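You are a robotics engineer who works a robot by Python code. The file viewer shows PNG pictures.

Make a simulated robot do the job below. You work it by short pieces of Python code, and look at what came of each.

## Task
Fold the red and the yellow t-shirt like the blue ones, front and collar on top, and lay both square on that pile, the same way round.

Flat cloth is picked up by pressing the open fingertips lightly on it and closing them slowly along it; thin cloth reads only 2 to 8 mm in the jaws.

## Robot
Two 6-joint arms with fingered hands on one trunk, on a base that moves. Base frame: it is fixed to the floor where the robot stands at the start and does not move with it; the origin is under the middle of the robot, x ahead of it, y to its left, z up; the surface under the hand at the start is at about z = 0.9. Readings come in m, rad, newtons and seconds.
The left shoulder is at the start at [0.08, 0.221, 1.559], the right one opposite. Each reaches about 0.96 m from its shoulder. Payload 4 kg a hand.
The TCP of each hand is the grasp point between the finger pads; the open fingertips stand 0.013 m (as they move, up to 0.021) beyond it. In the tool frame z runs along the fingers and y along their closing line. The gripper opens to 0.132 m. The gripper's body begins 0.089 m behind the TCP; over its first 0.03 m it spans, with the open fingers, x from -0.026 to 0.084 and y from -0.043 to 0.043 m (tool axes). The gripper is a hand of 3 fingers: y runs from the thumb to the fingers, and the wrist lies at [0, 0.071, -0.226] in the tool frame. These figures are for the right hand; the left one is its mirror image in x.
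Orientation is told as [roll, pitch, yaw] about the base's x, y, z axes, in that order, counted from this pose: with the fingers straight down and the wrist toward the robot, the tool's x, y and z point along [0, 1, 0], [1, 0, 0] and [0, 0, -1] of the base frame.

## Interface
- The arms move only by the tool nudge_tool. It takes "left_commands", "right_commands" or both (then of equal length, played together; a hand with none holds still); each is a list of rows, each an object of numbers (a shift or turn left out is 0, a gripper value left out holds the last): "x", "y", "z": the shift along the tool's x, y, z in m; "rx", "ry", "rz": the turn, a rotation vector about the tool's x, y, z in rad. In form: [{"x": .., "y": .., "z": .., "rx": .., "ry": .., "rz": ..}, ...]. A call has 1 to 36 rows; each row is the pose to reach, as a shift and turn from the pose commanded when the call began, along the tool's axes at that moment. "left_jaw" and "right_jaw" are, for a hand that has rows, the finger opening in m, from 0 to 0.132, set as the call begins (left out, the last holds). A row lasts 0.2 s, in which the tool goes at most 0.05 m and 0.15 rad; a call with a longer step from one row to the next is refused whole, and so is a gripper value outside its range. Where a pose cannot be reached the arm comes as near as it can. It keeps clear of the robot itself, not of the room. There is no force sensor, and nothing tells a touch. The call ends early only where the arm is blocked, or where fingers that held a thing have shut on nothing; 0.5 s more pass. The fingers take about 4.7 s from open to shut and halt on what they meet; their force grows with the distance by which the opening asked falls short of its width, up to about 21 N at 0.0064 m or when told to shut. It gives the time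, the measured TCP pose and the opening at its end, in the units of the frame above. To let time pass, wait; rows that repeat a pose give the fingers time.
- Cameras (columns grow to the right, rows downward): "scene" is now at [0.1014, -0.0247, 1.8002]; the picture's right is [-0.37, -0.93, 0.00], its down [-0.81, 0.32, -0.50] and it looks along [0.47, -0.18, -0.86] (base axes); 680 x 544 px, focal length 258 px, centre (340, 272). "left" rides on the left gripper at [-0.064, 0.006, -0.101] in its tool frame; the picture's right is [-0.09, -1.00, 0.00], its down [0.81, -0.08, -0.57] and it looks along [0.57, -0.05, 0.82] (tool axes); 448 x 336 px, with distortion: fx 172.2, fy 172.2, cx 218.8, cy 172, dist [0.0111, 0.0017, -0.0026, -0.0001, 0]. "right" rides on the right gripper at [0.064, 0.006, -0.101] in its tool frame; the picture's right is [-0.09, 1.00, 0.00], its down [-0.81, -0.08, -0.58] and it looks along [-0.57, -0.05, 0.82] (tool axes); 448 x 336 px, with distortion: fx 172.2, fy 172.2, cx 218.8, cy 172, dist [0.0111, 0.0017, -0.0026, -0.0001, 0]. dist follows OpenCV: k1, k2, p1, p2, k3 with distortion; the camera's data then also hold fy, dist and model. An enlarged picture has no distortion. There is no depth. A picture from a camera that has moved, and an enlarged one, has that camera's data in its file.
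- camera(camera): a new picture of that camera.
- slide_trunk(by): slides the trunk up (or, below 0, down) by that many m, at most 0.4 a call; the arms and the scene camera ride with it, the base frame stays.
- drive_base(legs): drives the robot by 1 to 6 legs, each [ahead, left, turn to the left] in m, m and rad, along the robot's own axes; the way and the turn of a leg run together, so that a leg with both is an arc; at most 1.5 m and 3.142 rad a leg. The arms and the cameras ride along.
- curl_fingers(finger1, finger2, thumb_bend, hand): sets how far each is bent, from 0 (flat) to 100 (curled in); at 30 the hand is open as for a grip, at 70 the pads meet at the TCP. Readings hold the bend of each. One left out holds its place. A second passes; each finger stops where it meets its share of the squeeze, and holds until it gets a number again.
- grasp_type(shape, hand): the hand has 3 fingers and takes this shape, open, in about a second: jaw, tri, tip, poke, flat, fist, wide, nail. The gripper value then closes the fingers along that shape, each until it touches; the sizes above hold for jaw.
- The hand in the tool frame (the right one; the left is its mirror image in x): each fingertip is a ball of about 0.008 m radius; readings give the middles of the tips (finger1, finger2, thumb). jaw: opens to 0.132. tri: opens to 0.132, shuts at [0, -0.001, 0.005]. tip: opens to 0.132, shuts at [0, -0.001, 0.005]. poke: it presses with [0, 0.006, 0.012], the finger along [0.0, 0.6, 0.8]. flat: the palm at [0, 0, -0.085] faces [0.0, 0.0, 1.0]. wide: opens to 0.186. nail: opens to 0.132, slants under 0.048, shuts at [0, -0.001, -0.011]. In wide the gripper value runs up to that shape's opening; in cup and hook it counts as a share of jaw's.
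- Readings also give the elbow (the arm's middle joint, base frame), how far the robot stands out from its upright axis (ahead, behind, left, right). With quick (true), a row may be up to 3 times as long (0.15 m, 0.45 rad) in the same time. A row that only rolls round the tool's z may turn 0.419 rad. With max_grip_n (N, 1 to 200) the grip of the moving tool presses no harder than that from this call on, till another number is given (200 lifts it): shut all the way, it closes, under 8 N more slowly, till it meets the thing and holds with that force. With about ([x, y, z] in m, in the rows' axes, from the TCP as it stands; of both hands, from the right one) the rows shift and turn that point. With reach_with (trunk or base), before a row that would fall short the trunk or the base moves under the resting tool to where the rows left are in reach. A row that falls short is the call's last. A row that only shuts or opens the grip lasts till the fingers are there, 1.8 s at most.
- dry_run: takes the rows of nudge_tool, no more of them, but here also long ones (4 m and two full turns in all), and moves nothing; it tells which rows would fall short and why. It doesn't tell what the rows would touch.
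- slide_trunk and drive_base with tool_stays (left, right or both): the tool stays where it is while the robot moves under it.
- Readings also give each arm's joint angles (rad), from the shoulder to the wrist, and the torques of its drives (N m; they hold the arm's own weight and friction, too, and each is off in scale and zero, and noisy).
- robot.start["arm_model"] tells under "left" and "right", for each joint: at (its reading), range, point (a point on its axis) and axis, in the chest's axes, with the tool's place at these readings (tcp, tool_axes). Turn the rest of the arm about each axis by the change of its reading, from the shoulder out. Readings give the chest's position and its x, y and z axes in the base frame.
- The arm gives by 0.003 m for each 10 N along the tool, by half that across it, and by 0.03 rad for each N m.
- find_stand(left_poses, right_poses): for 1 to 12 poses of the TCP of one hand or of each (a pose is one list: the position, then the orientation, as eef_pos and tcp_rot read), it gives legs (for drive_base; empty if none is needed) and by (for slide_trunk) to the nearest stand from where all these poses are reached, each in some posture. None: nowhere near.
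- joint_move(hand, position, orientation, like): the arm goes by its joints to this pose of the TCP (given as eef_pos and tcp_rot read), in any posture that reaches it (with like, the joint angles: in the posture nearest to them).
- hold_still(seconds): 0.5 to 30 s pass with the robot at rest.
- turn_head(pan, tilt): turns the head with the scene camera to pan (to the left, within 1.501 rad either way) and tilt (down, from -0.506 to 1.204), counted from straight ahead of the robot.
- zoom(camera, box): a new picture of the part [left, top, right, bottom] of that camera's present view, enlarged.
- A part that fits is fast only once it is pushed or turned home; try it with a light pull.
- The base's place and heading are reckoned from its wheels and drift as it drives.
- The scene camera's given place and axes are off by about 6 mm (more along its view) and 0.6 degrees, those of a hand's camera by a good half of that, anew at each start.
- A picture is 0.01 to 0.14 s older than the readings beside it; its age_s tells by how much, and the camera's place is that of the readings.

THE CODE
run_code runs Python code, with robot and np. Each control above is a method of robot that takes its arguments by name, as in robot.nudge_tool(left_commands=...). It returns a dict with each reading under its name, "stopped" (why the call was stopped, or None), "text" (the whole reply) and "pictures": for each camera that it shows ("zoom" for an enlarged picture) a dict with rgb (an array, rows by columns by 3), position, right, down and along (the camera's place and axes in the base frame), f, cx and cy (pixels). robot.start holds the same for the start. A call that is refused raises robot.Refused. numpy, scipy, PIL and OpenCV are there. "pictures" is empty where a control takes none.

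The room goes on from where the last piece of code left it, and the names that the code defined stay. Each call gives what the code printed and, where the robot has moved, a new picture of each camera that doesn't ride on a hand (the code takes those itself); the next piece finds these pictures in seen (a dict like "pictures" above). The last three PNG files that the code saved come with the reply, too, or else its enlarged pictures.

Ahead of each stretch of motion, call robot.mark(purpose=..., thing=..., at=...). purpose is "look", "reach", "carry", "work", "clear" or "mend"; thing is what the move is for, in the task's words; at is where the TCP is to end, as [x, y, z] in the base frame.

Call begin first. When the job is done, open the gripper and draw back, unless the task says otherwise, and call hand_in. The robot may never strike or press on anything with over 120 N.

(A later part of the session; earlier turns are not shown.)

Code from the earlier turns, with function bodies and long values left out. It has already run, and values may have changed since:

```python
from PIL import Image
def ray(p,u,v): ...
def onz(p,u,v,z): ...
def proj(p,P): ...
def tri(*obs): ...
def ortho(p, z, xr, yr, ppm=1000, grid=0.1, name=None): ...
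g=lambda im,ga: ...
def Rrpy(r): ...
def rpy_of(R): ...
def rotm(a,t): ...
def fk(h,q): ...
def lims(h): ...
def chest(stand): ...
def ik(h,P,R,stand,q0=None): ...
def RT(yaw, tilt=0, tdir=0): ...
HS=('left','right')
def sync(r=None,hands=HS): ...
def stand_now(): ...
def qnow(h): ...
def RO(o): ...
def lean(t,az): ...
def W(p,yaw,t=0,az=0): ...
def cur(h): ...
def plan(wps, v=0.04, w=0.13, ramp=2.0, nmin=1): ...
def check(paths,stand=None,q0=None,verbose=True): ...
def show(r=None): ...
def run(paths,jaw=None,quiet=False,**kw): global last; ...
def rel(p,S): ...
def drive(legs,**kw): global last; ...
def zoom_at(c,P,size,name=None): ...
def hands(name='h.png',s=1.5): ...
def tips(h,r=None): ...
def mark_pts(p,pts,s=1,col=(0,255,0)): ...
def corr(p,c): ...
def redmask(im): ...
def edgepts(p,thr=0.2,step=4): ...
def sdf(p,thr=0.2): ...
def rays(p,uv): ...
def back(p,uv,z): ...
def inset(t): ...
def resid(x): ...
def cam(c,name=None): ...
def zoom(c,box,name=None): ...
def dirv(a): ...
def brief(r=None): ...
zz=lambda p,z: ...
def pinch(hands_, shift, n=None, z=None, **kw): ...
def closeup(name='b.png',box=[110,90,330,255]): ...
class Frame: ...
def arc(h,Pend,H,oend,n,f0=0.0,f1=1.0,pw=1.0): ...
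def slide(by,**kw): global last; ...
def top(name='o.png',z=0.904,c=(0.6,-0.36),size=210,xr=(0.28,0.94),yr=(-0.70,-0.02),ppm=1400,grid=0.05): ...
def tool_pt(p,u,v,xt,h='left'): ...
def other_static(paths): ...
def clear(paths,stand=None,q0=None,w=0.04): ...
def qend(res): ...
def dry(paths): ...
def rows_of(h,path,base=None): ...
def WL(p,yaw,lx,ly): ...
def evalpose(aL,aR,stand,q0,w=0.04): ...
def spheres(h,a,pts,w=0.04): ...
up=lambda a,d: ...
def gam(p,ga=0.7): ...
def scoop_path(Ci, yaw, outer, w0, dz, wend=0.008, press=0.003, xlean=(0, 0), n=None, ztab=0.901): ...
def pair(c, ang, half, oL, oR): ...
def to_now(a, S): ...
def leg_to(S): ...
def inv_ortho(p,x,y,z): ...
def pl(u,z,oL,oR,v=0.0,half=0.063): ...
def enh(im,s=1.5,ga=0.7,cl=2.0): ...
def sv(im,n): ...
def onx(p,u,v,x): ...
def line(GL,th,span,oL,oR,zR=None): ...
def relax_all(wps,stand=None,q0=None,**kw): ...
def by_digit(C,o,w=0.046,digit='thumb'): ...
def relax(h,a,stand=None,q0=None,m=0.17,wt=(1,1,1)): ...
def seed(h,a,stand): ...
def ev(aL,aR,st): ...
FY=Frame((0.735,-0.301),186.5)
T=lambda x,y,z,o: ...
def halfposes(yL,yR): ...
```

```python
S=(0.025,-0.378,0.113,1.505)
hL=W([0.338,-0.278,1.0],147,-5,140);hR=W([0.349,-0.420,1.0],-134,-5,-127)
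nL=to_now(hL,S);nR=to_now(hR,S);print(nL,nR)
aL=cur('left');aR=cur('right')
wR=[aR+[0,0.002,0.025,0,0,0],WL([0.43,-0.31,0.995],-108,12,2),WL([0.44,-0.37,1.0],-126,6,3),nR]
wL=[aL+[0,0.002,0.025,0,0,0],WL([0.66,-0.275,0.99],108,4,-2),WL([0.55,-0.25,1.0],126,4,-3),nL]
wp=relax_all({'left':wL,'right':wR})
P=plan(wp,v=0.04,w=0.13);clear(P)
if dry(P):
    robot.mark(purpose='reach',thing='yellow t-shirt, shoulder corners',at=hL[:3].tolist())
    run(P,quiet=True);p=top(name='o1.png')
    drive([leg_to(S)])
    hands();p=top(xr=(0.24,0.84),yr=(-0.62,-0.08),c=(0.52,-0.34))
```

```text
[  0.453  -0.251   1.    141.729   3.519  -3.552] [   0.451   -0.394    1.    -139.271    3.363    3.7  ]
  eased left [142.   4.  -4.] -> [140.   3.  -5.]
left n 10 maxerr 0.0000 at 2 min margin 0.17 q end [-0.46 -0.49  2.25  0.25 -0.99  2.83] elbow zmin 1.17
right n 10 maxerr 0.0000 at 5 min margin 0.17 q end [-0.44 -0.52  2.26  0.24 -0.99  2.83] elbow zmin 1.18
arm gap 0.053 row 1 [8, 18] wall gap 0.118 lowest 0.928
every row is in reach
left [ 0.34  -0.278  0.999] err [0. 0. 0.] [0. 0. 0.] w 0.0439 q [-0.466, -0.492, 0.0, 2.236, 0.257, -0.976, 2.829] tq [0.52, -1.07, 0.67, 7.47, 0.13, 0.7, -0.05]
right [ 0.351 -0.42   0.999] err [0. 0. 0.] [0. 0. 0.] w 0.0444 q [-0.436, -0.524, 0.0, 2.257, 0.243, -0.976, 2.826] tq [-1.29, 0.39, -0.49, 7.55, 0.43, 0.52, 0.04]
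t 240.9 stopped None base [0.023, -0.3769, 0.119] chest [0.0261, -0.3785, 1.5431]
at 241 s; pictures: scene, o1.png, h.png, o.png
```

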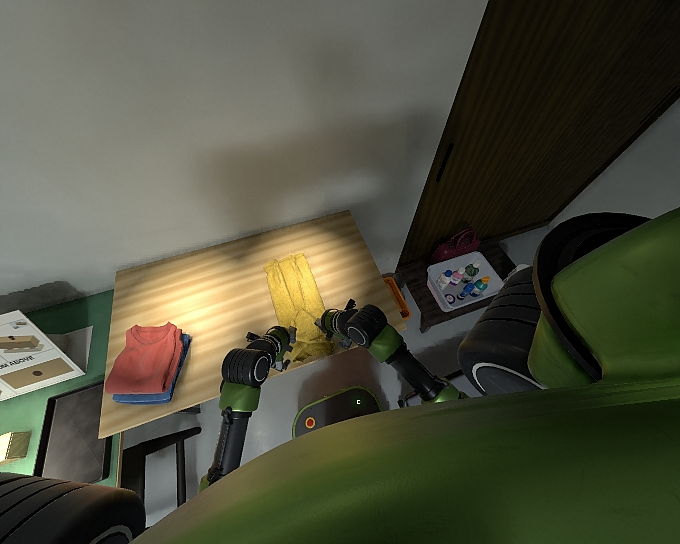

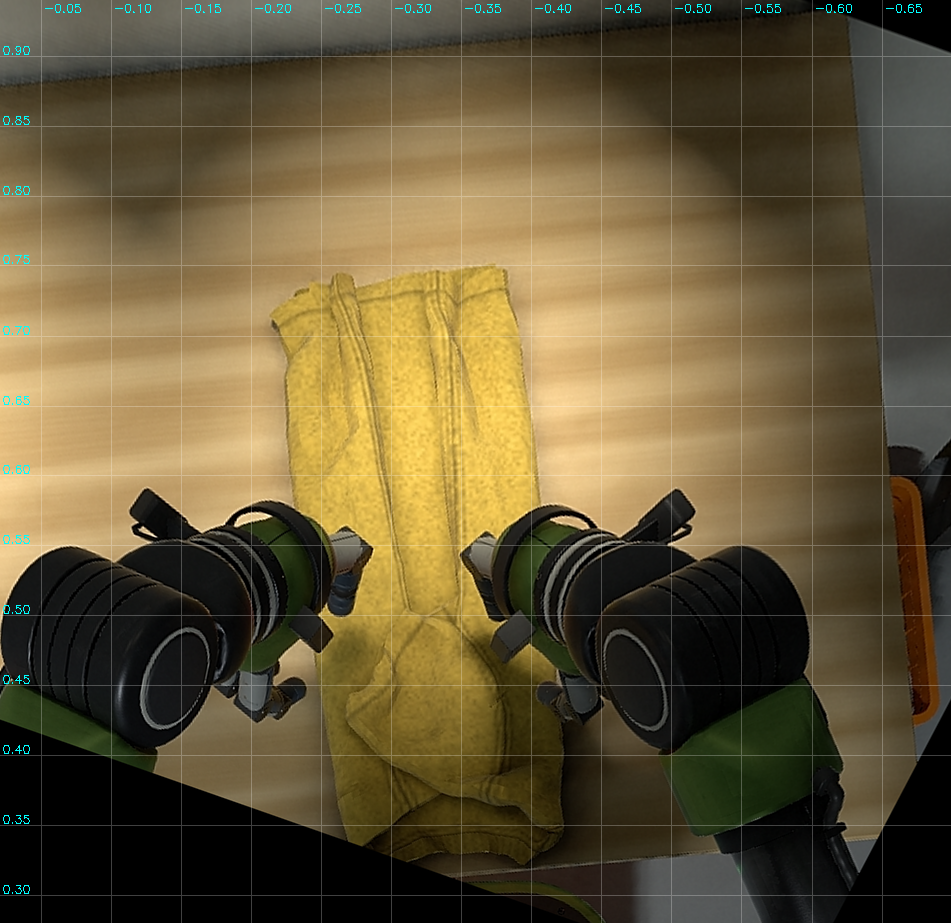

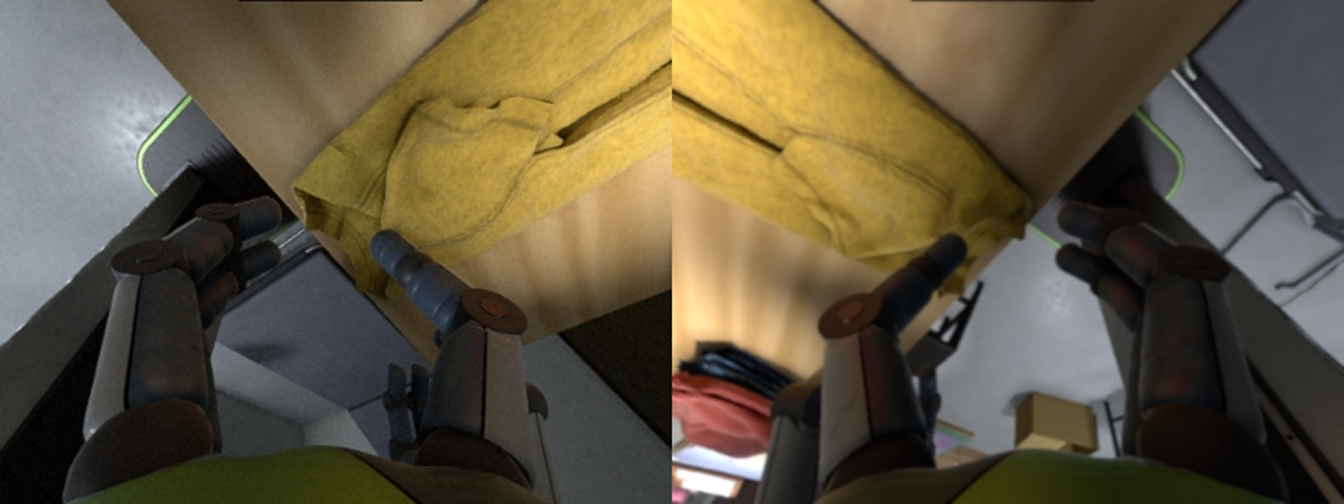

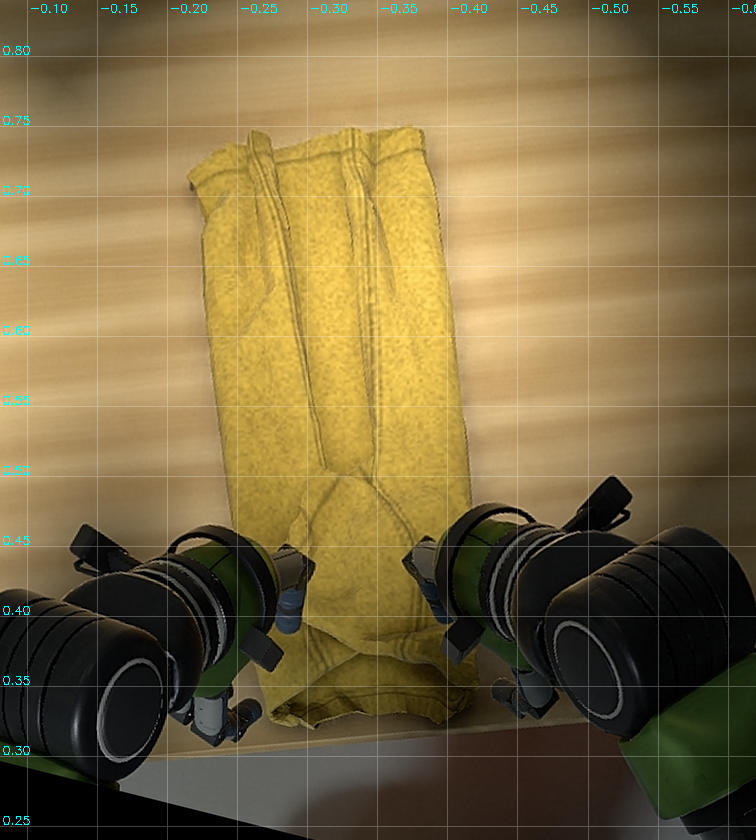

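```python
robot.mark(purpose='reach',thing='yellow t-shirt, shoulder corners',at=[0.338,-0.278,0.96])
slide(-0.038)
cl=cam('left');cr=cam('right')
a=ortho(cl,0.908,(0.27,0.45),(-0.40,-0.20),ppm=3400,grid=0.02)
b=ortho(cr,0.908,(0.27,0.45),(-0.50,-0.30),ppm=3400,grid=0.02)
Image.fromarray(gam(np.hstack([a,b])) if 'gam' in globals() else np.hstack([a,b])).save('o.png')
za,zb=closeup(box=[120,70,340,235])
zs=zoom_at('scene',[0.35,-0.35,0.91],90,'z.png')
```

```text
left [ 0.34  -0.278  0.962] err [0. 0. 0.] [0. 0. 0.] w 0.0439 q [-0.464, -0.492, 0.0, 2.238, 0.257, -0.977, 2.829] tq [-0.91, -0.62, 0.2, 7.79, 0.16, 0.76, 0.05]
right [ 0.351 -0.42   0.962] err [0. 0. 0.] [0. 0. 0.] w 0.0444 q [-0.435, -0.524, 0.0, 2.258, 0.244, -0.979, 2.824] tq [-1.24, 0.69, -0.72, 7.43, 0.48, 0.77, -0.03]
t 242.0 stopped None base [0.0232, -0.3768, 0.119] chest [0.0248, -0.3788, 1.5047]
Traceback (most recent call last):
  File "code118", line 6, in <module>
    Image.fromarray(gam(np.hstack([a,b])) if 'gam' in globals() else np.hstack([a,b])).save('o.png')
                    ~~~^^^^^^^^^^^^^^^^^^
  File "code41", line 1, in gam
    def gam(p,ga=0.7): return dict(p,rgb=g(p['rgb'],ga))
                                           ~^^^^^^^
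IndexError: only integers, slices (`:`), ellipsis (`...`), numpy.newaxis (`None`) and integer or boolean arrays are valid indices
at 242 s; pictures: scene
```

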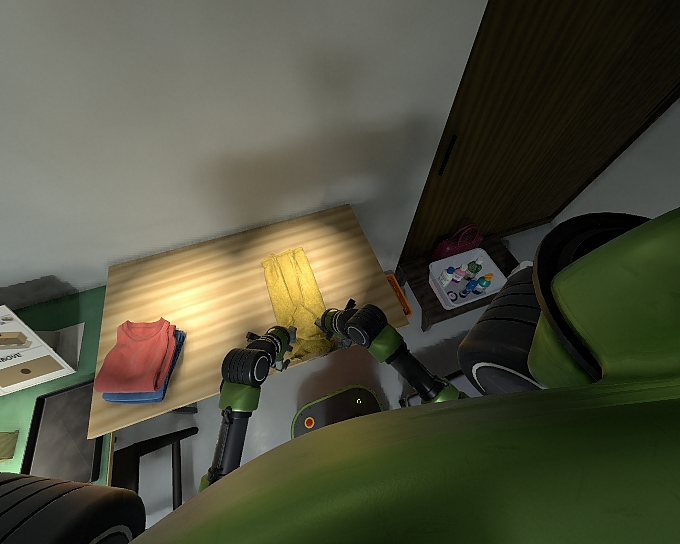

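```python
Image.fromarray(g(np.hstack([a,b]),0.7)).save('o.png')
za,zb=closeup(box=[120,70,340,235]);Image.fromarray(g(np.array(Image.open('b.png')),0.7)).save('b.png')
zs=zoom_at('scene',[0.35,-0.35,0.91],90);Image.fromarray(g(zs['rgb'],0.7)).save('z.png')
```

```text
at 242 s; pictures: o.png, b.png, z.png
```

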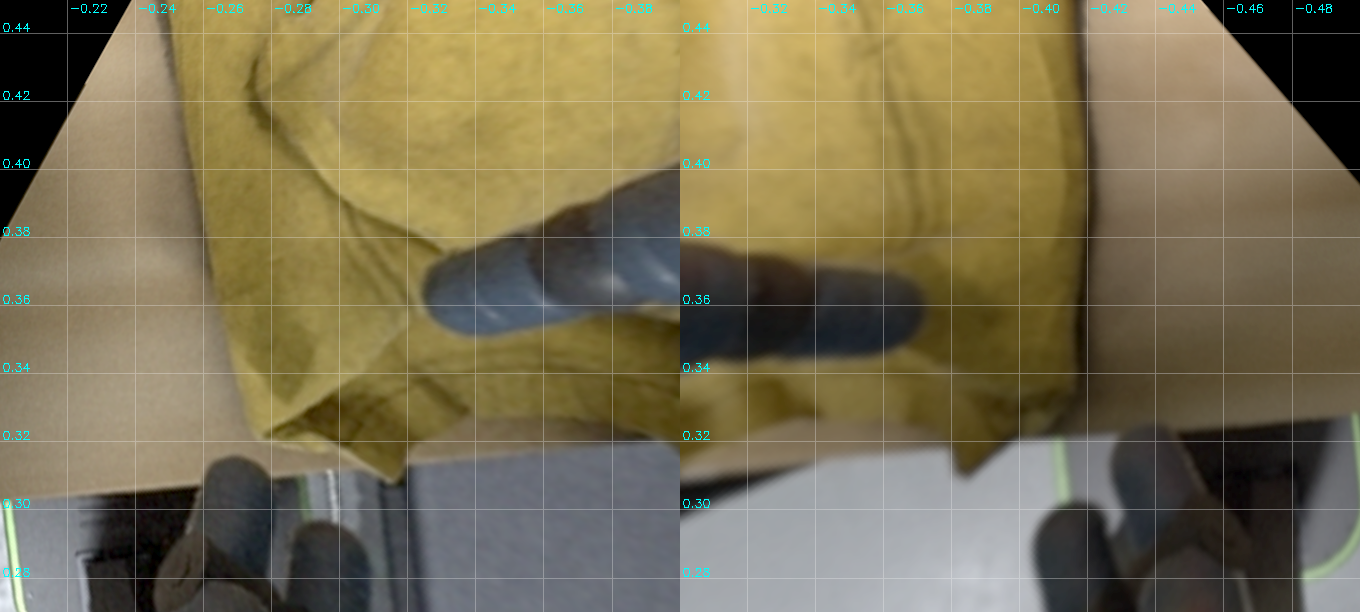

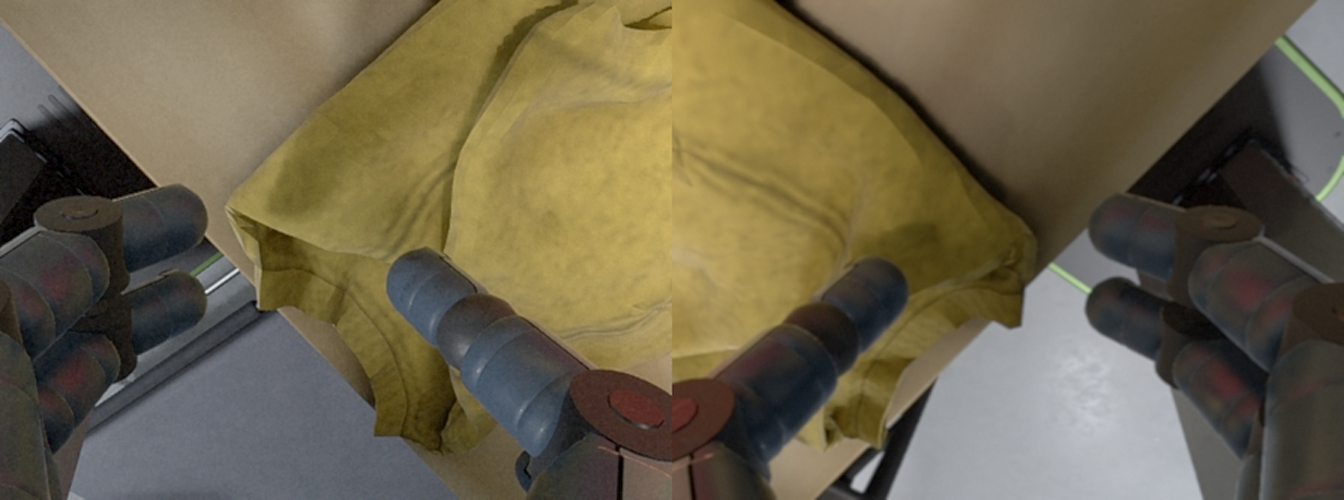

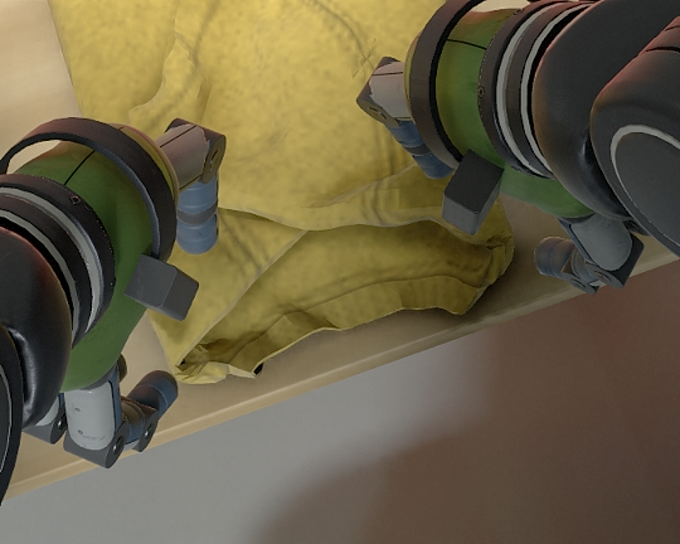

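```python
print('L corner',tri((zs,177,374),(za,227/1.5,210/1.5)))
print('L collar',tri((zs,254,378),(za,260/1.5,310/1.5)))
print('R collar',tri((zs,464,316),(zb,349/1.5,327/1.5)),tri((zs,464,316),(za,375/1.5,435/1.5)))
print('R corner',tri((zs,513,245),(zb,362/1.5,240/1.5)))
print('seam cross',tri((zs,305,229),(za,445/1.5,250/1.5)))
print('table edge',onz(za,155/1.5,187/1.5,0.902),onz(za,410/1.5,437/1.5,0.902),onz(zb,(1060-672)/1.5,258/1.5,0.902))
```

```text
L corner (array([ 0.324, -0.275,  0.916]), [0.0010430345712540208, 0.001043034571254029])
L collar (array([ 0.314, -0.307,  0.924]), [0.0001682025065084384, 0.00016820250650857748])
R collar (array([ 0.317, -0.395,  0.925]), [0.0002672404341879547, 0.00026724043418803174]) (array([ 0.318, -0.395,  0.92 ]), [0.00021496615580786528, 0.00021496615580790496])
R corner (array([ 0.339, -0.421,  0.928]), [0.0005331485671425665, 0.0005331485671425172])
seam cross (array([ 0.376, -0.336,  0.901]), [0.001084401102191454, 0.0010844011021913917])
table edge [ 0.305 -0.261  0.902] [ 0.325 -0.429  0.902] [ 0.317 -0.413  0.902]
at 242 s; pictures: none, as the robot has not moved
```

```python
SL=scoop_path([0.359,-0.297],148,'fingers',0.044,0.004,wend=0.006,press=0.0012,ztab=0.902)
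SR=scoop_path([0.370,-0.392],-135,'fingers',0.044,0.004,wend=0.006,press=0.0012,ztab=0.902)
print(SL[0],SL[-1],SR[0],SR[-1])
P=plan({'left':[up(SL[0],0.022),SL[0]],'right':[up(SR[0],0.022),SR[0]]},v=0.018,w=0.1)
allp={'left':np.vstack([P['left'],SL[1:]]),'right':np.vstack([P['right'],SR[1:]])}
clear(allp)
if dry(allp):
    robot.mark(purpose='reach',thing='yellow t-shirt, shoulder corners',at=SL[0][:3].tolist())
    run(P);brief();print(tips('left'),tips('right'));closeup();Image.fromarray(g(np.array(Image.open('b.png')),0.7)).save('b.png')
    zs=zoom_at('scene',[0.35,-0.35,0.91],90);Image.fromarray(g(zs['rgb'],0.7)).save('z.png')
```

```text
[  0.333  -0.281   0.915 148.      3.242  -2.026] [  0.349  -0.291   0.915 148.      8.884  -5.551] [   0.349   -0.413    0.915 -135.       2.703    2.703] [   0.362   -0.4      0.915 -135.       7.407    7.407]
left n 14 maxerr 0.0000 at 1 min margin 0.02 q end [-0.55 -0.49  2.09  0.15 -0.72  2.94] elbow zmin 1.15
right n 14 maxerr 0.0000 at 7 min margin 0.07 q end [-0.5  -0.51  2.1   0.2  -0.72  2.88] elbow zmin 1.16
arm gap 0.038 row 11 [28, 28] wall gap 0.509 lowest 0.898
every row is in reach
left [ 0.333 -0.281  0.916] err [-0.     0.     0.001] [-0.002 -0.    -0.002] w 0.0442 q [-0.552, -0.489, 0.0, 2.112, 0.117, -0.866, 2.976] tq [-0.87, -1.2, 0.65, 5.77, 0.23, 0.49, 0.36]
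right [ 0.348 -0.413  0.916] err [-0.001  0.     0.001] [-0.002  0.002  0.   ] w 0.0446 q [-0.513, -0.503, 0.0, 2.122, 0.141, -0.869, 2.937] tq [-1.47, 0.45, -0.85, 6.2, 0.47, 0.33, 0.17]
t 243.6 stopped None base [0.0232, -0.3768, 0.119] chest [0.0245, -0.3785, 1.505]
left z 0.9162 cmd 0.9153 w 0.0442 tips [[-0.0121, 0.0295, 0.0048], [0.0121, 0.0299, 0.0047], [-0.0005, -0.0309, 0.0035]] tq [-0.87, -1.2, 0.65, 5.77, 0.23, 0.49, 0.36]
right z 0.9163 cmd 0.9153 w 0.0446 tips [[0.0114, 0.0304, 0.0041], [-0.0121, 0.0299, 0.0047], [0.0, -0.0308, 0.004]] tq [-1.47, 0.45, -0.85, 6.2, 0.47, 0.33, 0.17]
[[ 0.315 -0.255  0.909]
 [ 0.302 -0.275  0.91 ]
 [ 0.36  -0.297  0.915]] [[ 0.335 -0.443  0.91 ]
 [ 0.319 -0.426  0.91 ]
 [ 0.37  -0.391  0.914]]
at 244 s; pictures: scene, b.png, z.png
```

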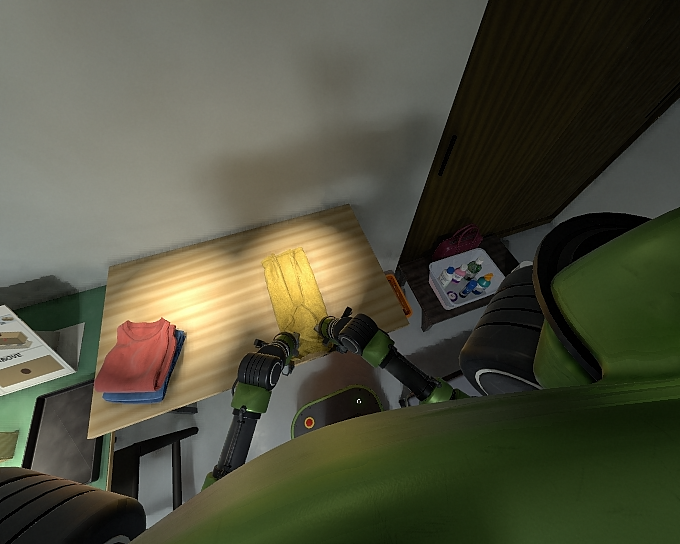

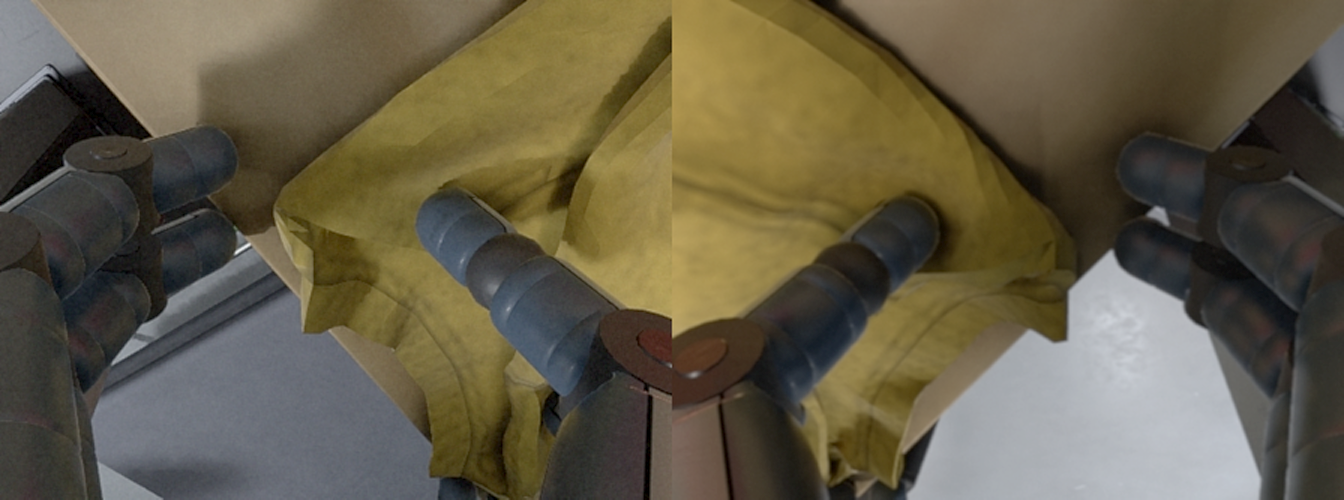

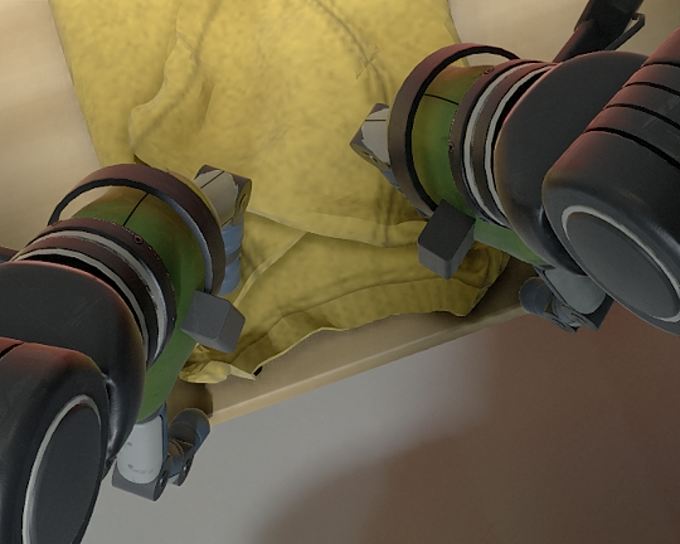

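```python
robot.mark(purpose='reach',thing='yellow t-shirt, shoulder corners',at=SL[-1][:3].tolist())
run({'left':np.vstack([SL[1:],SL[-1:]])+[0,0,0.0006,0,0,0],'right':np.vstack([SR[1:],SR[-1:]])+[0,0,0.0006,0,0,0]},jaw=0.0);brief()
closeup();Image.fromarray(g(np.array(Image.open('b.png')),0.7)).save('b.png')
zs=zoom_at('scene',[0.35,-0.35,0.91],90);Image.fromarray(g(zs['rgb'],0.7)).save('z.png')
```

```text
left [ 0.345 -0.289  0.918] err [-0.004  0.002  0.002] [0.004 0.015 0.004] w 0.0127 q [-0.552, -0.503, 0.0, 2.096, 0.138, -0.738, 2.964] tq [0.12, 1.72, 1.15, 7.02, -0.26, 2.25, -0.2]
right [ 0.36  -0.4    0.917] err [-0.002  0.001  0.001] [ 0.002 -0.004 -0.   ] w 0.0 q [-0.506, -0.52, 0.0, 2.098, 0.194, -0.709, 2.89] tq [-2.24, -0.56, -0.44, 6.78, 0.23, 0.34, 0.06]
t 246.2 stopped None base [0.0231, -0.3768, 0.119] chest [0.0223, -0.3779, 1.5049]
left z 0.9178 cmd 0.9158 w 0.0127 tips [[-0.0128, 0.0083, 0.0072], [0.0123, 0.0435, 0.0051], [-0.0004, -0.0016, 0.0033]] tq [0.12, 1.72, 1.15, 7.02, -0.26, 2.25, -0.2]
right z 0.9169 cmd 0.9158 w 0.0 tips [[0.0122, 0.0046, 0.0062], [-0.0116, 0.0051, 0.0058], [0.0004, -0.0121, 0.005]] tq [-2.24, -0.56, -0.44, 6.78, 0.23, 0.34, 0.06]
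at 247 s; pictures: scene, b.png, z.png
```

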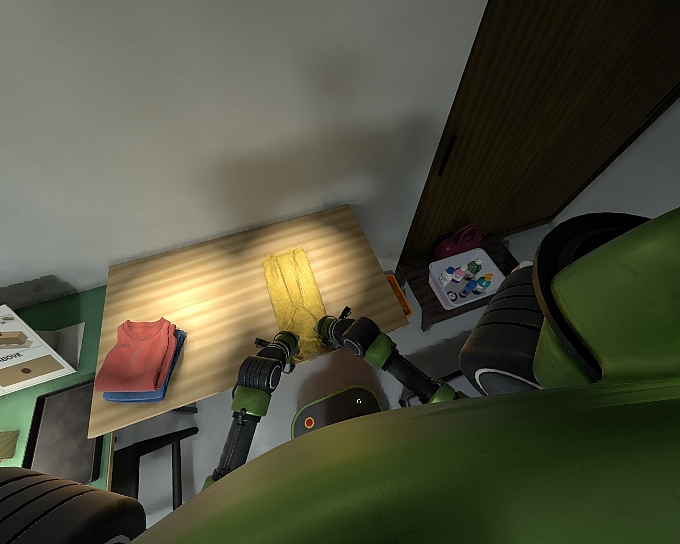

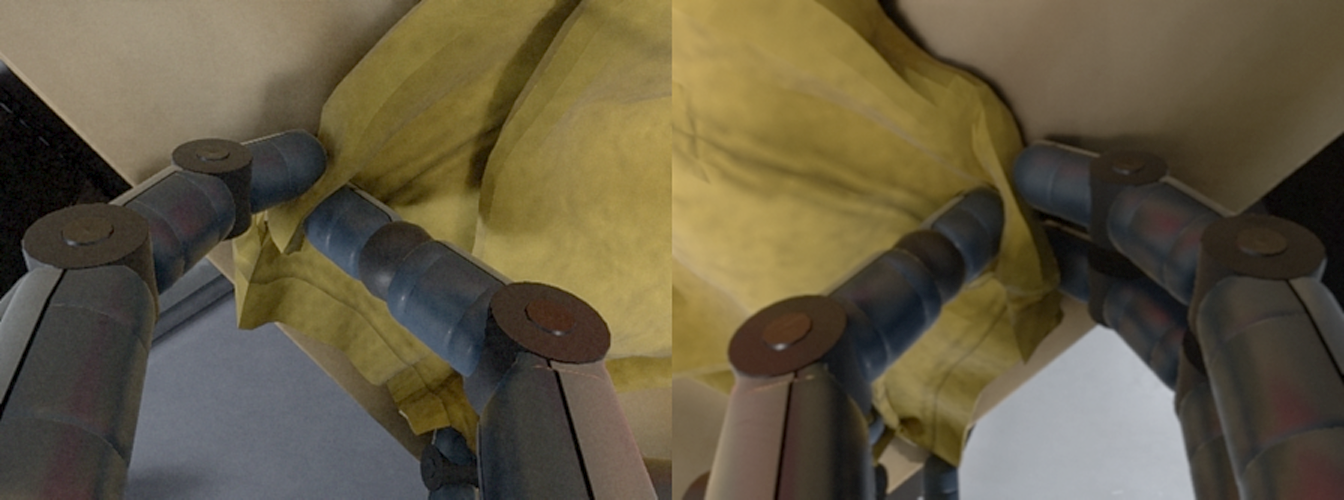

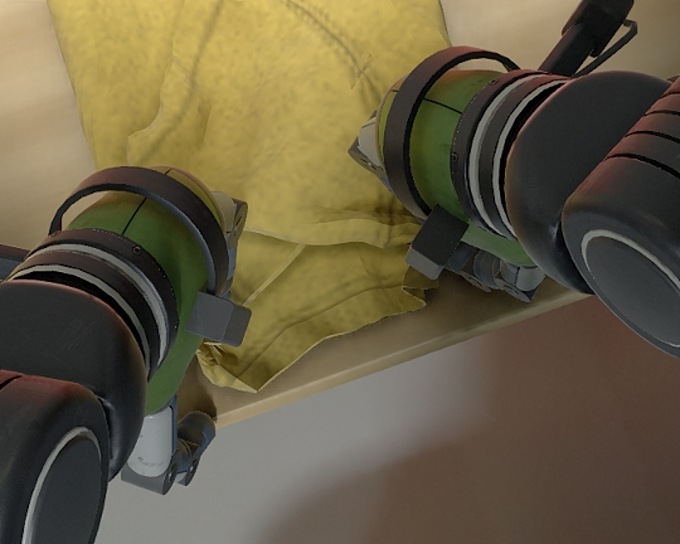

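```python
a=cur('left');b=cur('right')
rowsL=np.array([a+[-0.002,0.001,dz,0,0,0] for dz in (0.003,0.005,0.006,0.006,0.006,0.006)])
rowsR=np.array([b+[0,0,dz,0,0,0] for dz in (0.003,0.005,0.006,0.006,0.006,0.006)])
robot.mark(purpose='mend',thing='yellow t-shirt, left shoulder corner grip',at=rowsL[-1][:3].tolist())
run({'left':rowsL,'right':rowsR});brief()
closeup();Image.fromarray(g(np.array(Image.open('b.png')),0.7)).save('b.png')
zs=zoom_at('scene',[0.35,-0.35,0.91],90);Image.fromarray(g(zs['rgb'],0.7)).save('z.png')
```

```text
left [ 0.343 -0.288  0.919] err [-0.004  0.001 -0.002] [0.001 0.009 0.006] w 0.0115 q [-0.553, -0.515, 0.0, 2.107, 0.136, -0.73, 2.969] tq [1.01, 4.07, 1.57, 10.01, -0.73, 2.62, -0.37]
right [ 0.361 -0.4    0.921] err [-0.     0.    -0.001] [ 0.002 -0.002  0.   ] w 0.0 q [-0.504, -0.52, 0.0, 2.112, 0.194, -0.726, 2.89] tq [-0.89, 0.84, -0.62, 7.22, 0.38, 0.8, 0.02]
t 249.3 stopped None base [0.0231, -0.3768, 0.119] chest [0.0235, -0.3785, 1.5048]
left z 0.9194 cmd 0.9218 w 0.0115 tips [[-0.0125, 0.0105, 0.0067], [0.0122, 0.0416, 0.0048], [0.0008, -0.0025, 0.0029]] tq [1.01, 4.07, 1.57, 10.01, -0.73, 2.62, -0.37]
right z 0.9212 cmd 0.9218 w 0.0 tips [[0.012, 0.0045, 0.0046], [-0.0129, 0.0042, 0.0065], [0.0001, -0.0105, 0.004]] tq [-0.89, 0.84, -0.62, 7.22, 0.38, 0.8, 0.02]
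at 250 s; pictures: scene, b.png, z.png
```

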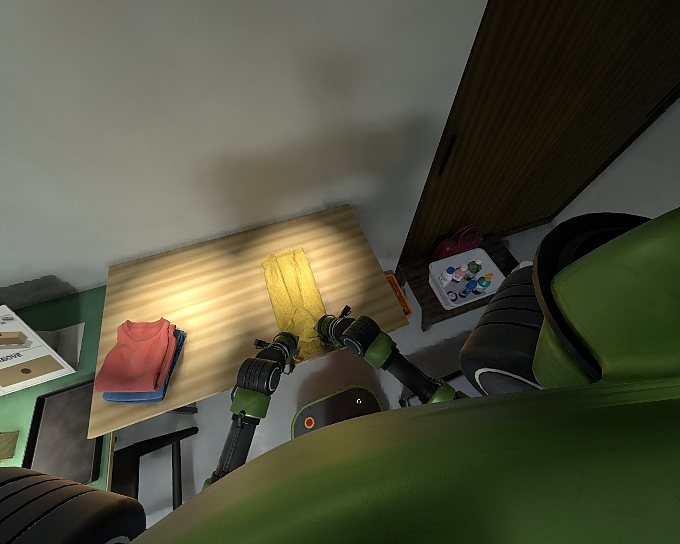

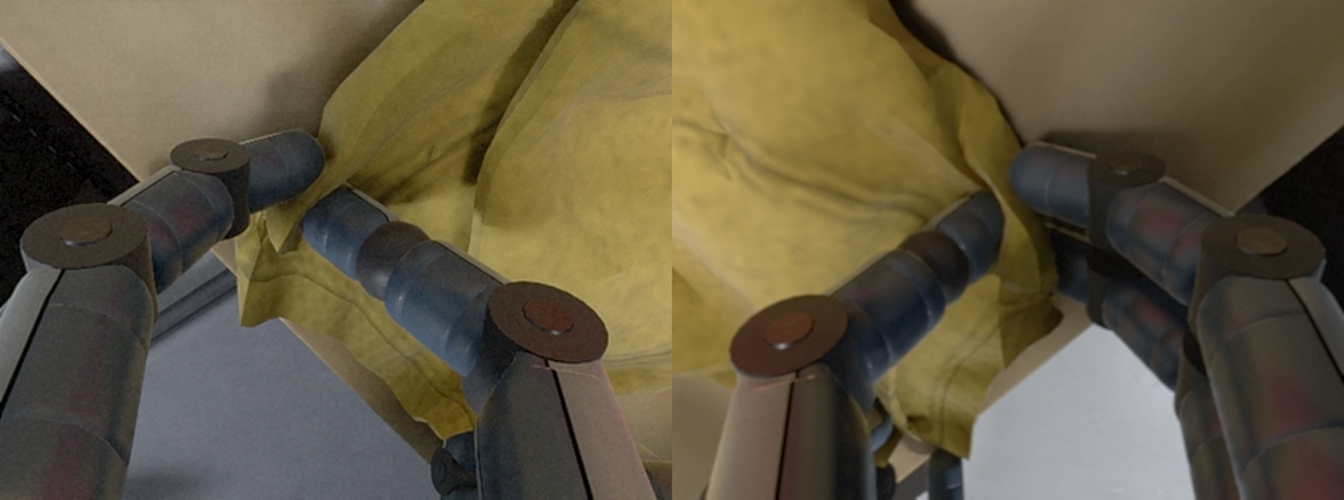

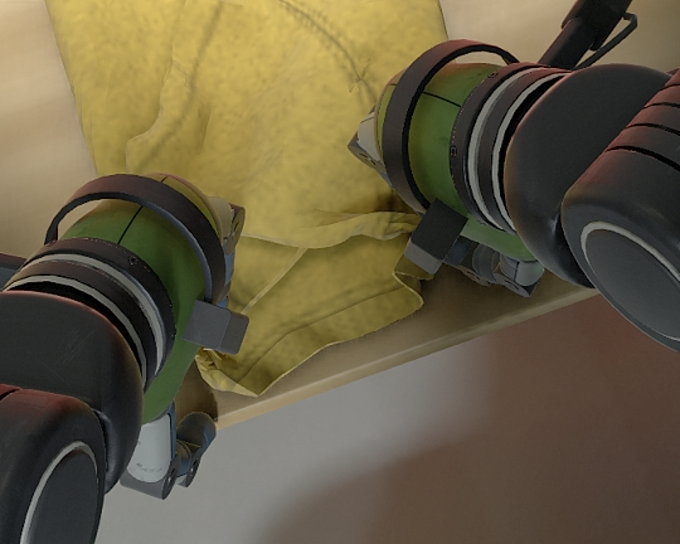

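```python
print(tips('left'))
a=cur('left');b=cur('right')
dzs=(0.004,0.008,0.009,0.009,0.009,0.009,0.009)
rowsL=np.array([a+[-0.002,0.001,dz,0,0,0] for dz in dzs])
rowsR=np.array([b+[0,0,dz,0,0,0] for dz in dzs])
robot.mark(purpose='mend',thing='yellow t-shirt, left shoulder corner grip',at=rowsL[-1][:3].tolist())
run({'left':rowsL,'right':rowsR});brief()
closeup();Image.fromarray(g(np.array(Image.open('b.png')),0.7)).save('b.png')
zs=zoom_at('scene',[0.35,-0.35,0.91],90);Image.fromarray(g(zs['rgb'],0.7)).save('z.png')
```

```text
[[ 0.342 -0.273  0.911]
 [ 0.302 -0.278  0.907]
 [ 0.345 -0.291  0.917]]
left [ 0.345 -0.288  0.93 ] err [-0.  0. -0.] [0.001 0.002 0.003] w 0.0031 q [-0.553, -0.518, 0.0, 2.14, 0.134, -0.75, 2.967] tq [-0.48, -1.82, 1.4, 7.1, -0.03, 0.74, 0.05]
right [ 0.362 -0.401  0.93 ] err [ 0.    -0.    -0.001] [ 0. -0.  0.] w 0.0 q [-0.503, -0.524, 0.0, 2.14, 0.188, -0.75, 2.897] tq [-1.35, -0.13, -0.75, 8.09, 0.31, 0.7, 0.03]
t 252.7 stopped None base [0.0231, -0.3768, 0.119] chest [0.025, -0.3786, 1.5048]
left z 0.9305 cmd 0.9308 w 0.0031 tips [[-0.0121, 0.0103, 0.0082], [0.0131, 0.0314, 0.0037], [0.0, -0.0017, 0.0051]] tq [-0.48, -1.82, 1.4, 7.1, -0.03, 0.74, 0.05]
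right z 0.9300 cmd 0.9308 w 0.0 tips [[0.012, 0.0045, 0.0046], [-0.0129, 0.0042, 0.0065], [0.0001, -0.0105, 0.004]] tq [-1.35, -0.13, -0.75, 8.09, 0.31, 0.7, 0.03]
at 253 s; pictures: scene, b.png, z.png
```

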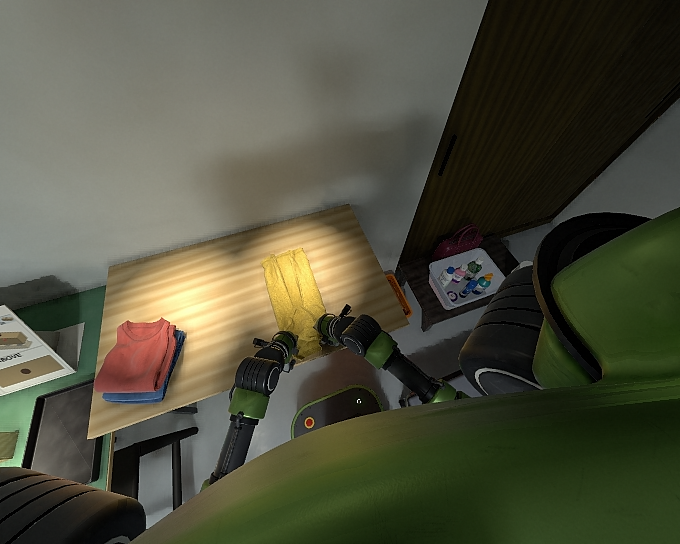

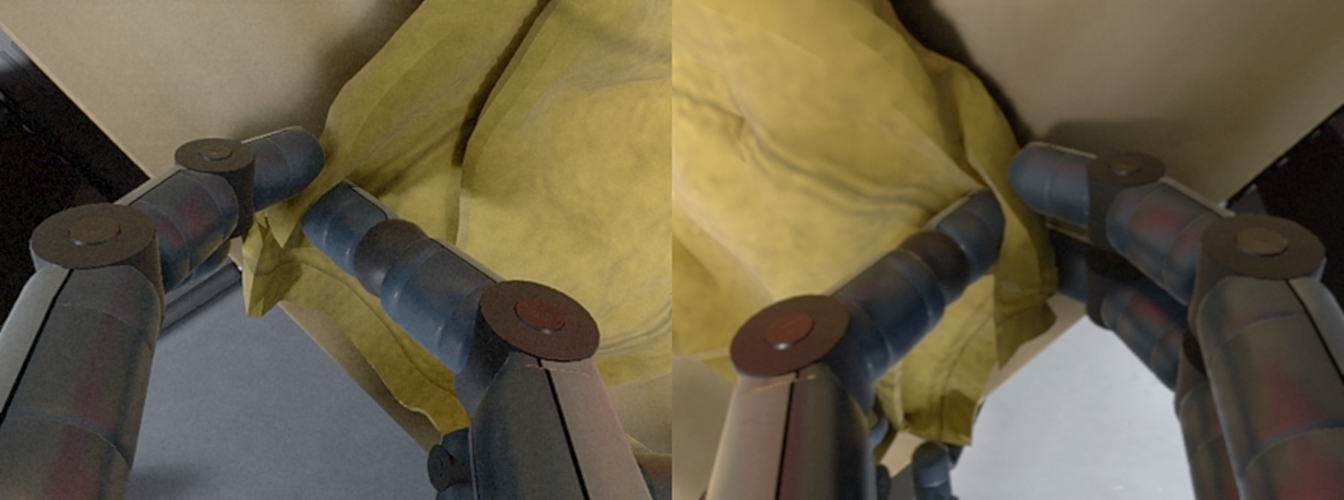

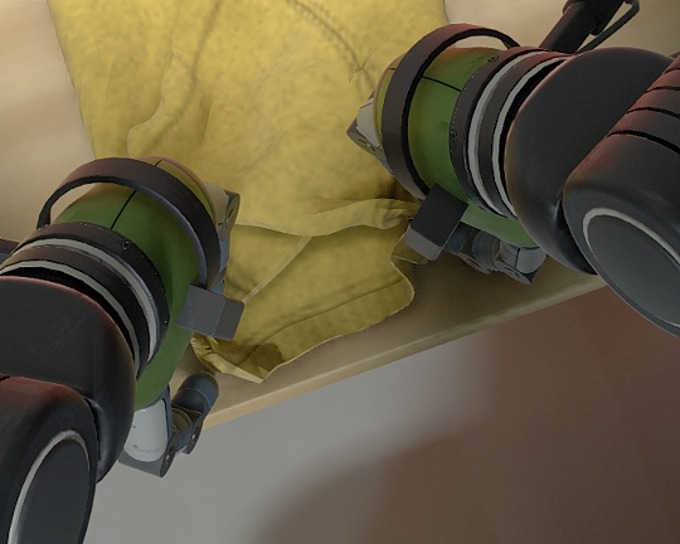

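```python
last=robot.hold_still(seconds=1.2);brief();print(last['left_bend'])
closeup();Image.fromarray(g(np.array(Image.open('b.png')),0.7)).save('b.png')
```

```text
left z 0.9305 cmd 0.9308 w 0.0031 tips [[-0.0121, 0.0103, 0.0082], [0.0131, 0.0314, 0.0037], [0.0, -0.0017, 0.0051]] tq [0.07, -1.18, 0.73, 7.58, 0.0, 0.87, 0.11]
right z 0.9300 cmd 0.9308 w 0.0 tips [[0.012, 0.0045, 0.0046], [-0.0129, 0.0042, 0.0065], [0.0001, -0.0105, 0.004]] tq [-1.34, 0.06, -1.04, 7.52, 0.38, 0.78, 0.07]
[68.0, 56.0, 70.0]
at 254 s; pictures: scene, b.png
```

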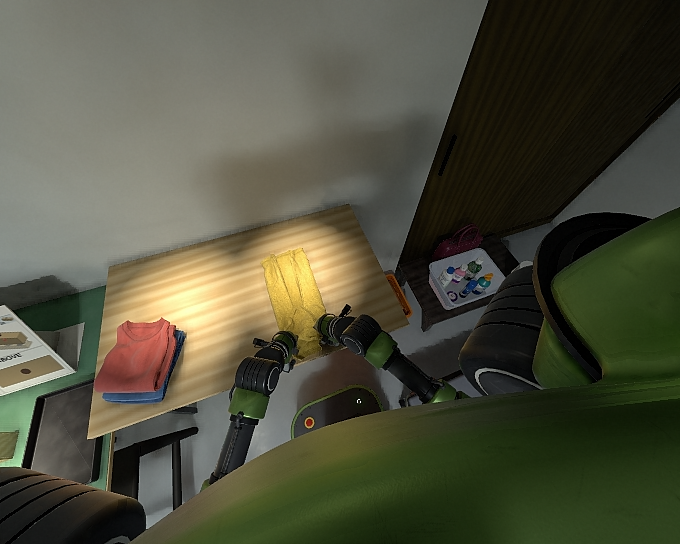

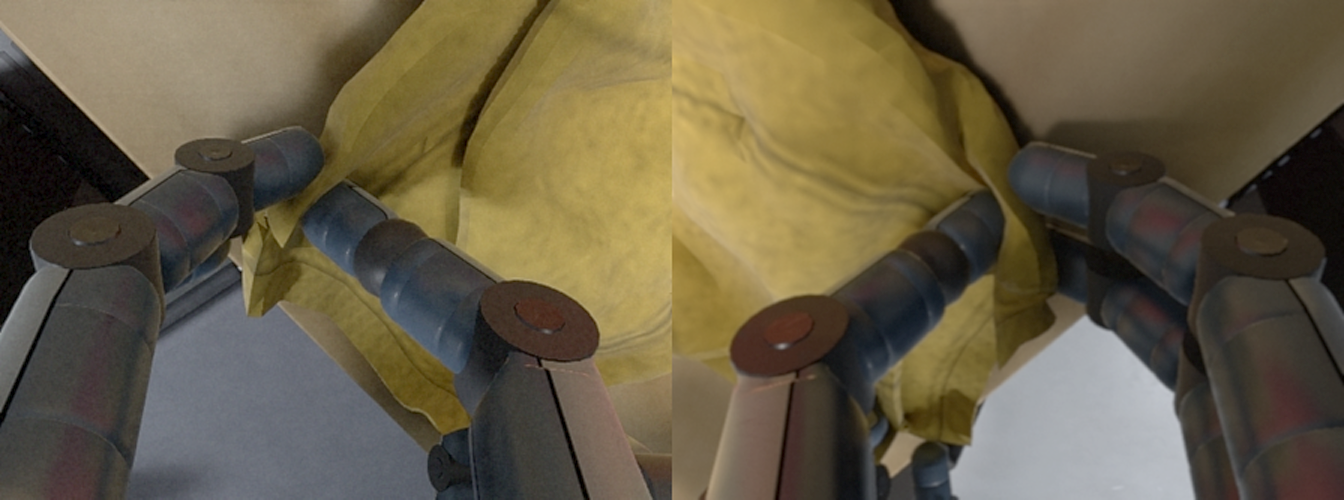

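```python
lL=FY.l(cur('left')[:3]);lR=FY.l(cur('right')[:3]);print(lL,lR)
eL=FY.w(0.056,0.060,0.942);eR=FY.w(0.052,-0.058,0.942)
n=24
PH={'left':arc('left',eL,0.118,[161,*lean(25,186.5)],n),'right':arc('right',eR,0.118,[-149,*lean(25,186.5)],n)}
PH2=relax_all({h:list(PH[h]) for h in HS},m=0.06)
PH2={h:np.array(PH2[h]) for h in HS}
clear(PH2);print(dry(PH2));print(np.hstack([PH2['left'],PH2['right']]).round(2))
```

```text
[0.386 0.056] [ 0.382 -0.056]
  eased left [151.   0.  -5.] -> [150.   1.  -5.]
  eased left [152.  -1.  -5.] -> [150.  -1.  -5.]
  eased left [153.  -4.  -5.] -> [151.  -3.  -5.]
  eased left [154.  -6.  -4.] -> [151.  -5.  -4.]
  eased left [154.  -8.  -4.] -> [152.  -7.  -4.]
  eased left [155. -10.  -4.] -> [153. -10.  -4.]
  eased left [156. -12.  -4.] -> [154. -12.  -4.]
  eased left [157. -15.  -4.] -> [155. -14.  -4.]
  eased left [158. -16.  -4.] -> [156. -16.  -3.]
  eased left [158. -18.  -3.] -> [157. -18.  -3.]
  eased right [-140.   -4.    4.] -> [-139.   -4.    4.]
  eased right [-141.   -7.    3.] -> [-139.   -6.    3.]
  eased right [-142.   -9.    2.] -> [-140.   -8.    2.]
  eased right [-143.  -11.    2.] -> [-141.  -10.    2.]
  eased right [-144.  -13.    1.] -> [-141.  -12.    1.]
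  eased right [-145.  -15.    0.] -> [-143.  -15.    0.]
  eased right [-146.  -17.   -0.] -> [-144.  -17.   -0.]
  eased right [-146.  -18.   -1.] -> [-145.  -18.   -1.]
left n 24 maxerr 0.0000 at 0 min margin 0.06 q end [-0.22  0.87  0.47  0.26 -1.09  2.88] elbow zmin 1.13
right n 24 maxerr 0.0000 at 7 min margin 0.06 q end [-0.2   0.87  0.47  0.25 -1.09  2.89] elbow zmin 1.13
arm gap 0.029 row 23 [22, 22] wall gap 0.120 lowest 0.920
every row is in reach
True
[[   0.35   -0.29    0.94  147.89    8.42   -5.74    0.36   -0.4     0.94 -135.17    7.01    7.28]
 [   0.35   -0.29    0.95  147.99    7.85   -5.78    0.36   -0.4     0.95 -135.41    6.47    7.11]
 [   0.35   -0.29    0.96  148.17    7.12   -5.77    0.37   -0.4     0.96 -135.71    5.77    6.89]
 [   0.36   -0.29    0.97  148.45    6.22   -5.72    0.37   -0.4     0.97 -136.09    4.9     6.61]
 [   0.37   -0.29    0.99  148.82    5.13   -5.62    0.38   -0.4     0.99 -136.56    3.82    6.27]
 [   0.38   -0.28    1.    149.25    3.83   -5.5     0.39   -0.4     1.   -137.11    2.55    5.86]
 [   0.39   -0.28    1.02  149.69    2.34   -5.37    0.41   -0.4     1.02 -137.75    1.06    5.39]
 [   0.41   -0.28    1.03  150.09    0.67   -5.23    0.43   -0.39    1.03 -138.17   -0.59    4.96]
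 [   0.43   -0.28    1.04  150.46   -1.14   -5.03    0.45   -0.39    1.04 -138.49   -2.35    4.47]
 [   0.46   -0.27    1.05  150.85   -3.09   -4.77    0.47   -0.39    1.05 -138.81   -4.19    3.85]
 [   0.48   -0.27    1.05  151.33   -5.17   -4.46    0.5    -0.39    1.05 -139.23   -6.14    3.13]
 [   0.51   -0.27    1.05  151.96   -7.36   -4.14    0.53   -0.38    1.05 -139.8    -8.18    2.35]
 [   0.54   -0.26    1.05  152.77   -9.64   -3.87    0.55   -0.38    1.05 -140.56  -10.31    1.59]
 [   0.56   -0.26    1.05  153.74  -11.92   -3.68    0.58   -0.38    1.05 -141.48  -12.46    0.89]
 [   0.59   -0.26    1.04  154.84  -14.13   -3.55    0.6    -0.37    1.04 -142.54  -14.57    0.27]
 [   0.61   -0.26    1.03  156.01  -16.21   -3.46    0.62   -0.37    1.03 -143.67  -16.55   -0.28]
 [   0.63   -0.25    1.02  157.21  -18.08   -3.38    0.64   -0.37    1.02 -144.83  -18.36   -0.77]
 [   0.64   -0.25    1.01  158.39  -19.71   -3.28    0.66   -0.37    1.01 -145.98  -19.93   -1.23]
 [   0.65   -0.25    1.    159.5   -21.09   -3.14    0.67   -0.37    1.   -147.06  -21.25   -1.65]
 [   0.66   -0.25    0.99  159.99  -22.21   -3.04    0.68   -0.37    0.99 -147.91  -22.33   -2.03]
 [   0.67   -0.25    0.97  160.34  -23.13   -2.97    0.68   -0.37    0.97 -148.29  -23.21   -2.31]
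 [   0.67   -0.25    0.96  160.62  -23.86   -2.91    0.69   -0.36    0.96 -148.59  -23.9    -2.53]
 [   0.67   -0.25    0.95  160.84  -24.42   -2.86    0.69   -0.36    0.95 -148.83  -24.44   -2.7 ]
 [   0.67   -0.25    0.94  161.    -24.84   -2.83    0.69   -0.36    0.94 -149.    -24.84   -2.83]]
at 254 s; pictures: scene
```

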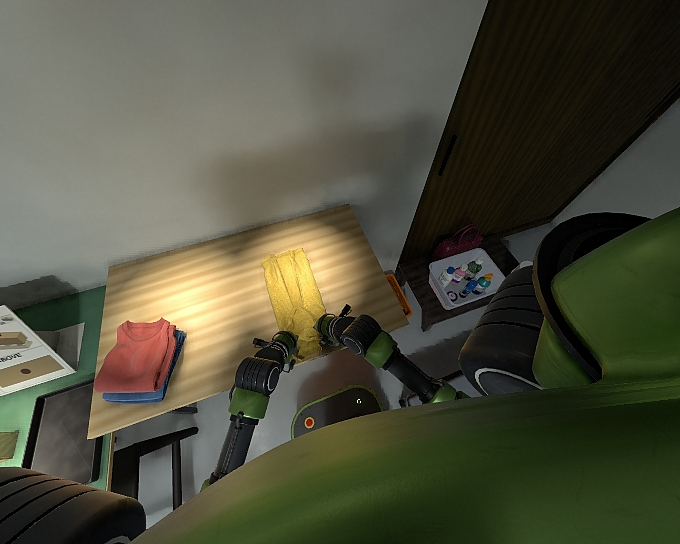

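```python
robot.mark(purpose='work',thing='yellow t-shirt, fold in half',at=eL.tolist())
run({h:PH2[h][:11] for h in HS});brief()
hands();closeup();Image.fromarray(g(np.array(Image.open('b.png')),0.7)).save('b.png')
zs=zoom_at('scene',[0.52,-0.33,0.95],150);Image.fromarray(g(zs['rgb'],0.8)).save('z.png')
```

```text
left [ 0.482 -0.271  1.052] err [-0.     0.001 -0.   ] [0.002 0.001 0.003] w 0.0031 q [-0.309, 0.047, 0.0, 2.079, 0.267, -1.511, 2.946] tq [0.14, 8.82, 0.74, 7.05, -0.08, 0.71, 0.03]
right [ 0.5   -0.386  1.052] err [ 0.001 -0.001 -0.   ] [0.004 0.001 0.003] w 0.0 q [-0.283, 0.049, 0.0, 2.075, 0.278, -1.515, 2.939] tq [-1.59, 10.8, -0.73, 7.02, 0.32, 0.6, -0.02]
t 256.6 stopped None base [0.0232, -0.3768, 0.119] chest [0.0279, -0.3784, 1.5048]
left z 1.0517 cmd 1.0519 w 0.0031 tips [[-0.0121, 0.0103, 0.0082], [0.0131, 0.0314, 0.0037], [0.0, -0.0017, 0.0051]] tq [0.14, 8.82, 0.74, 7.05, -0.08, 0.71, 0.03]
right z 1.0516 cmd 1.0519 w 0.0 tips [[0.012, 0.0045, 0.0046], [-0.0129, 0.0042, 0.0065], [0.0001, -0.0105, 0.004]] tq [-1.59, 10.8, -0.73, 7.02, 0.32, 0.6, -0.02]
at 257 s; pictures: scene, h.png, b.png, z.png
```

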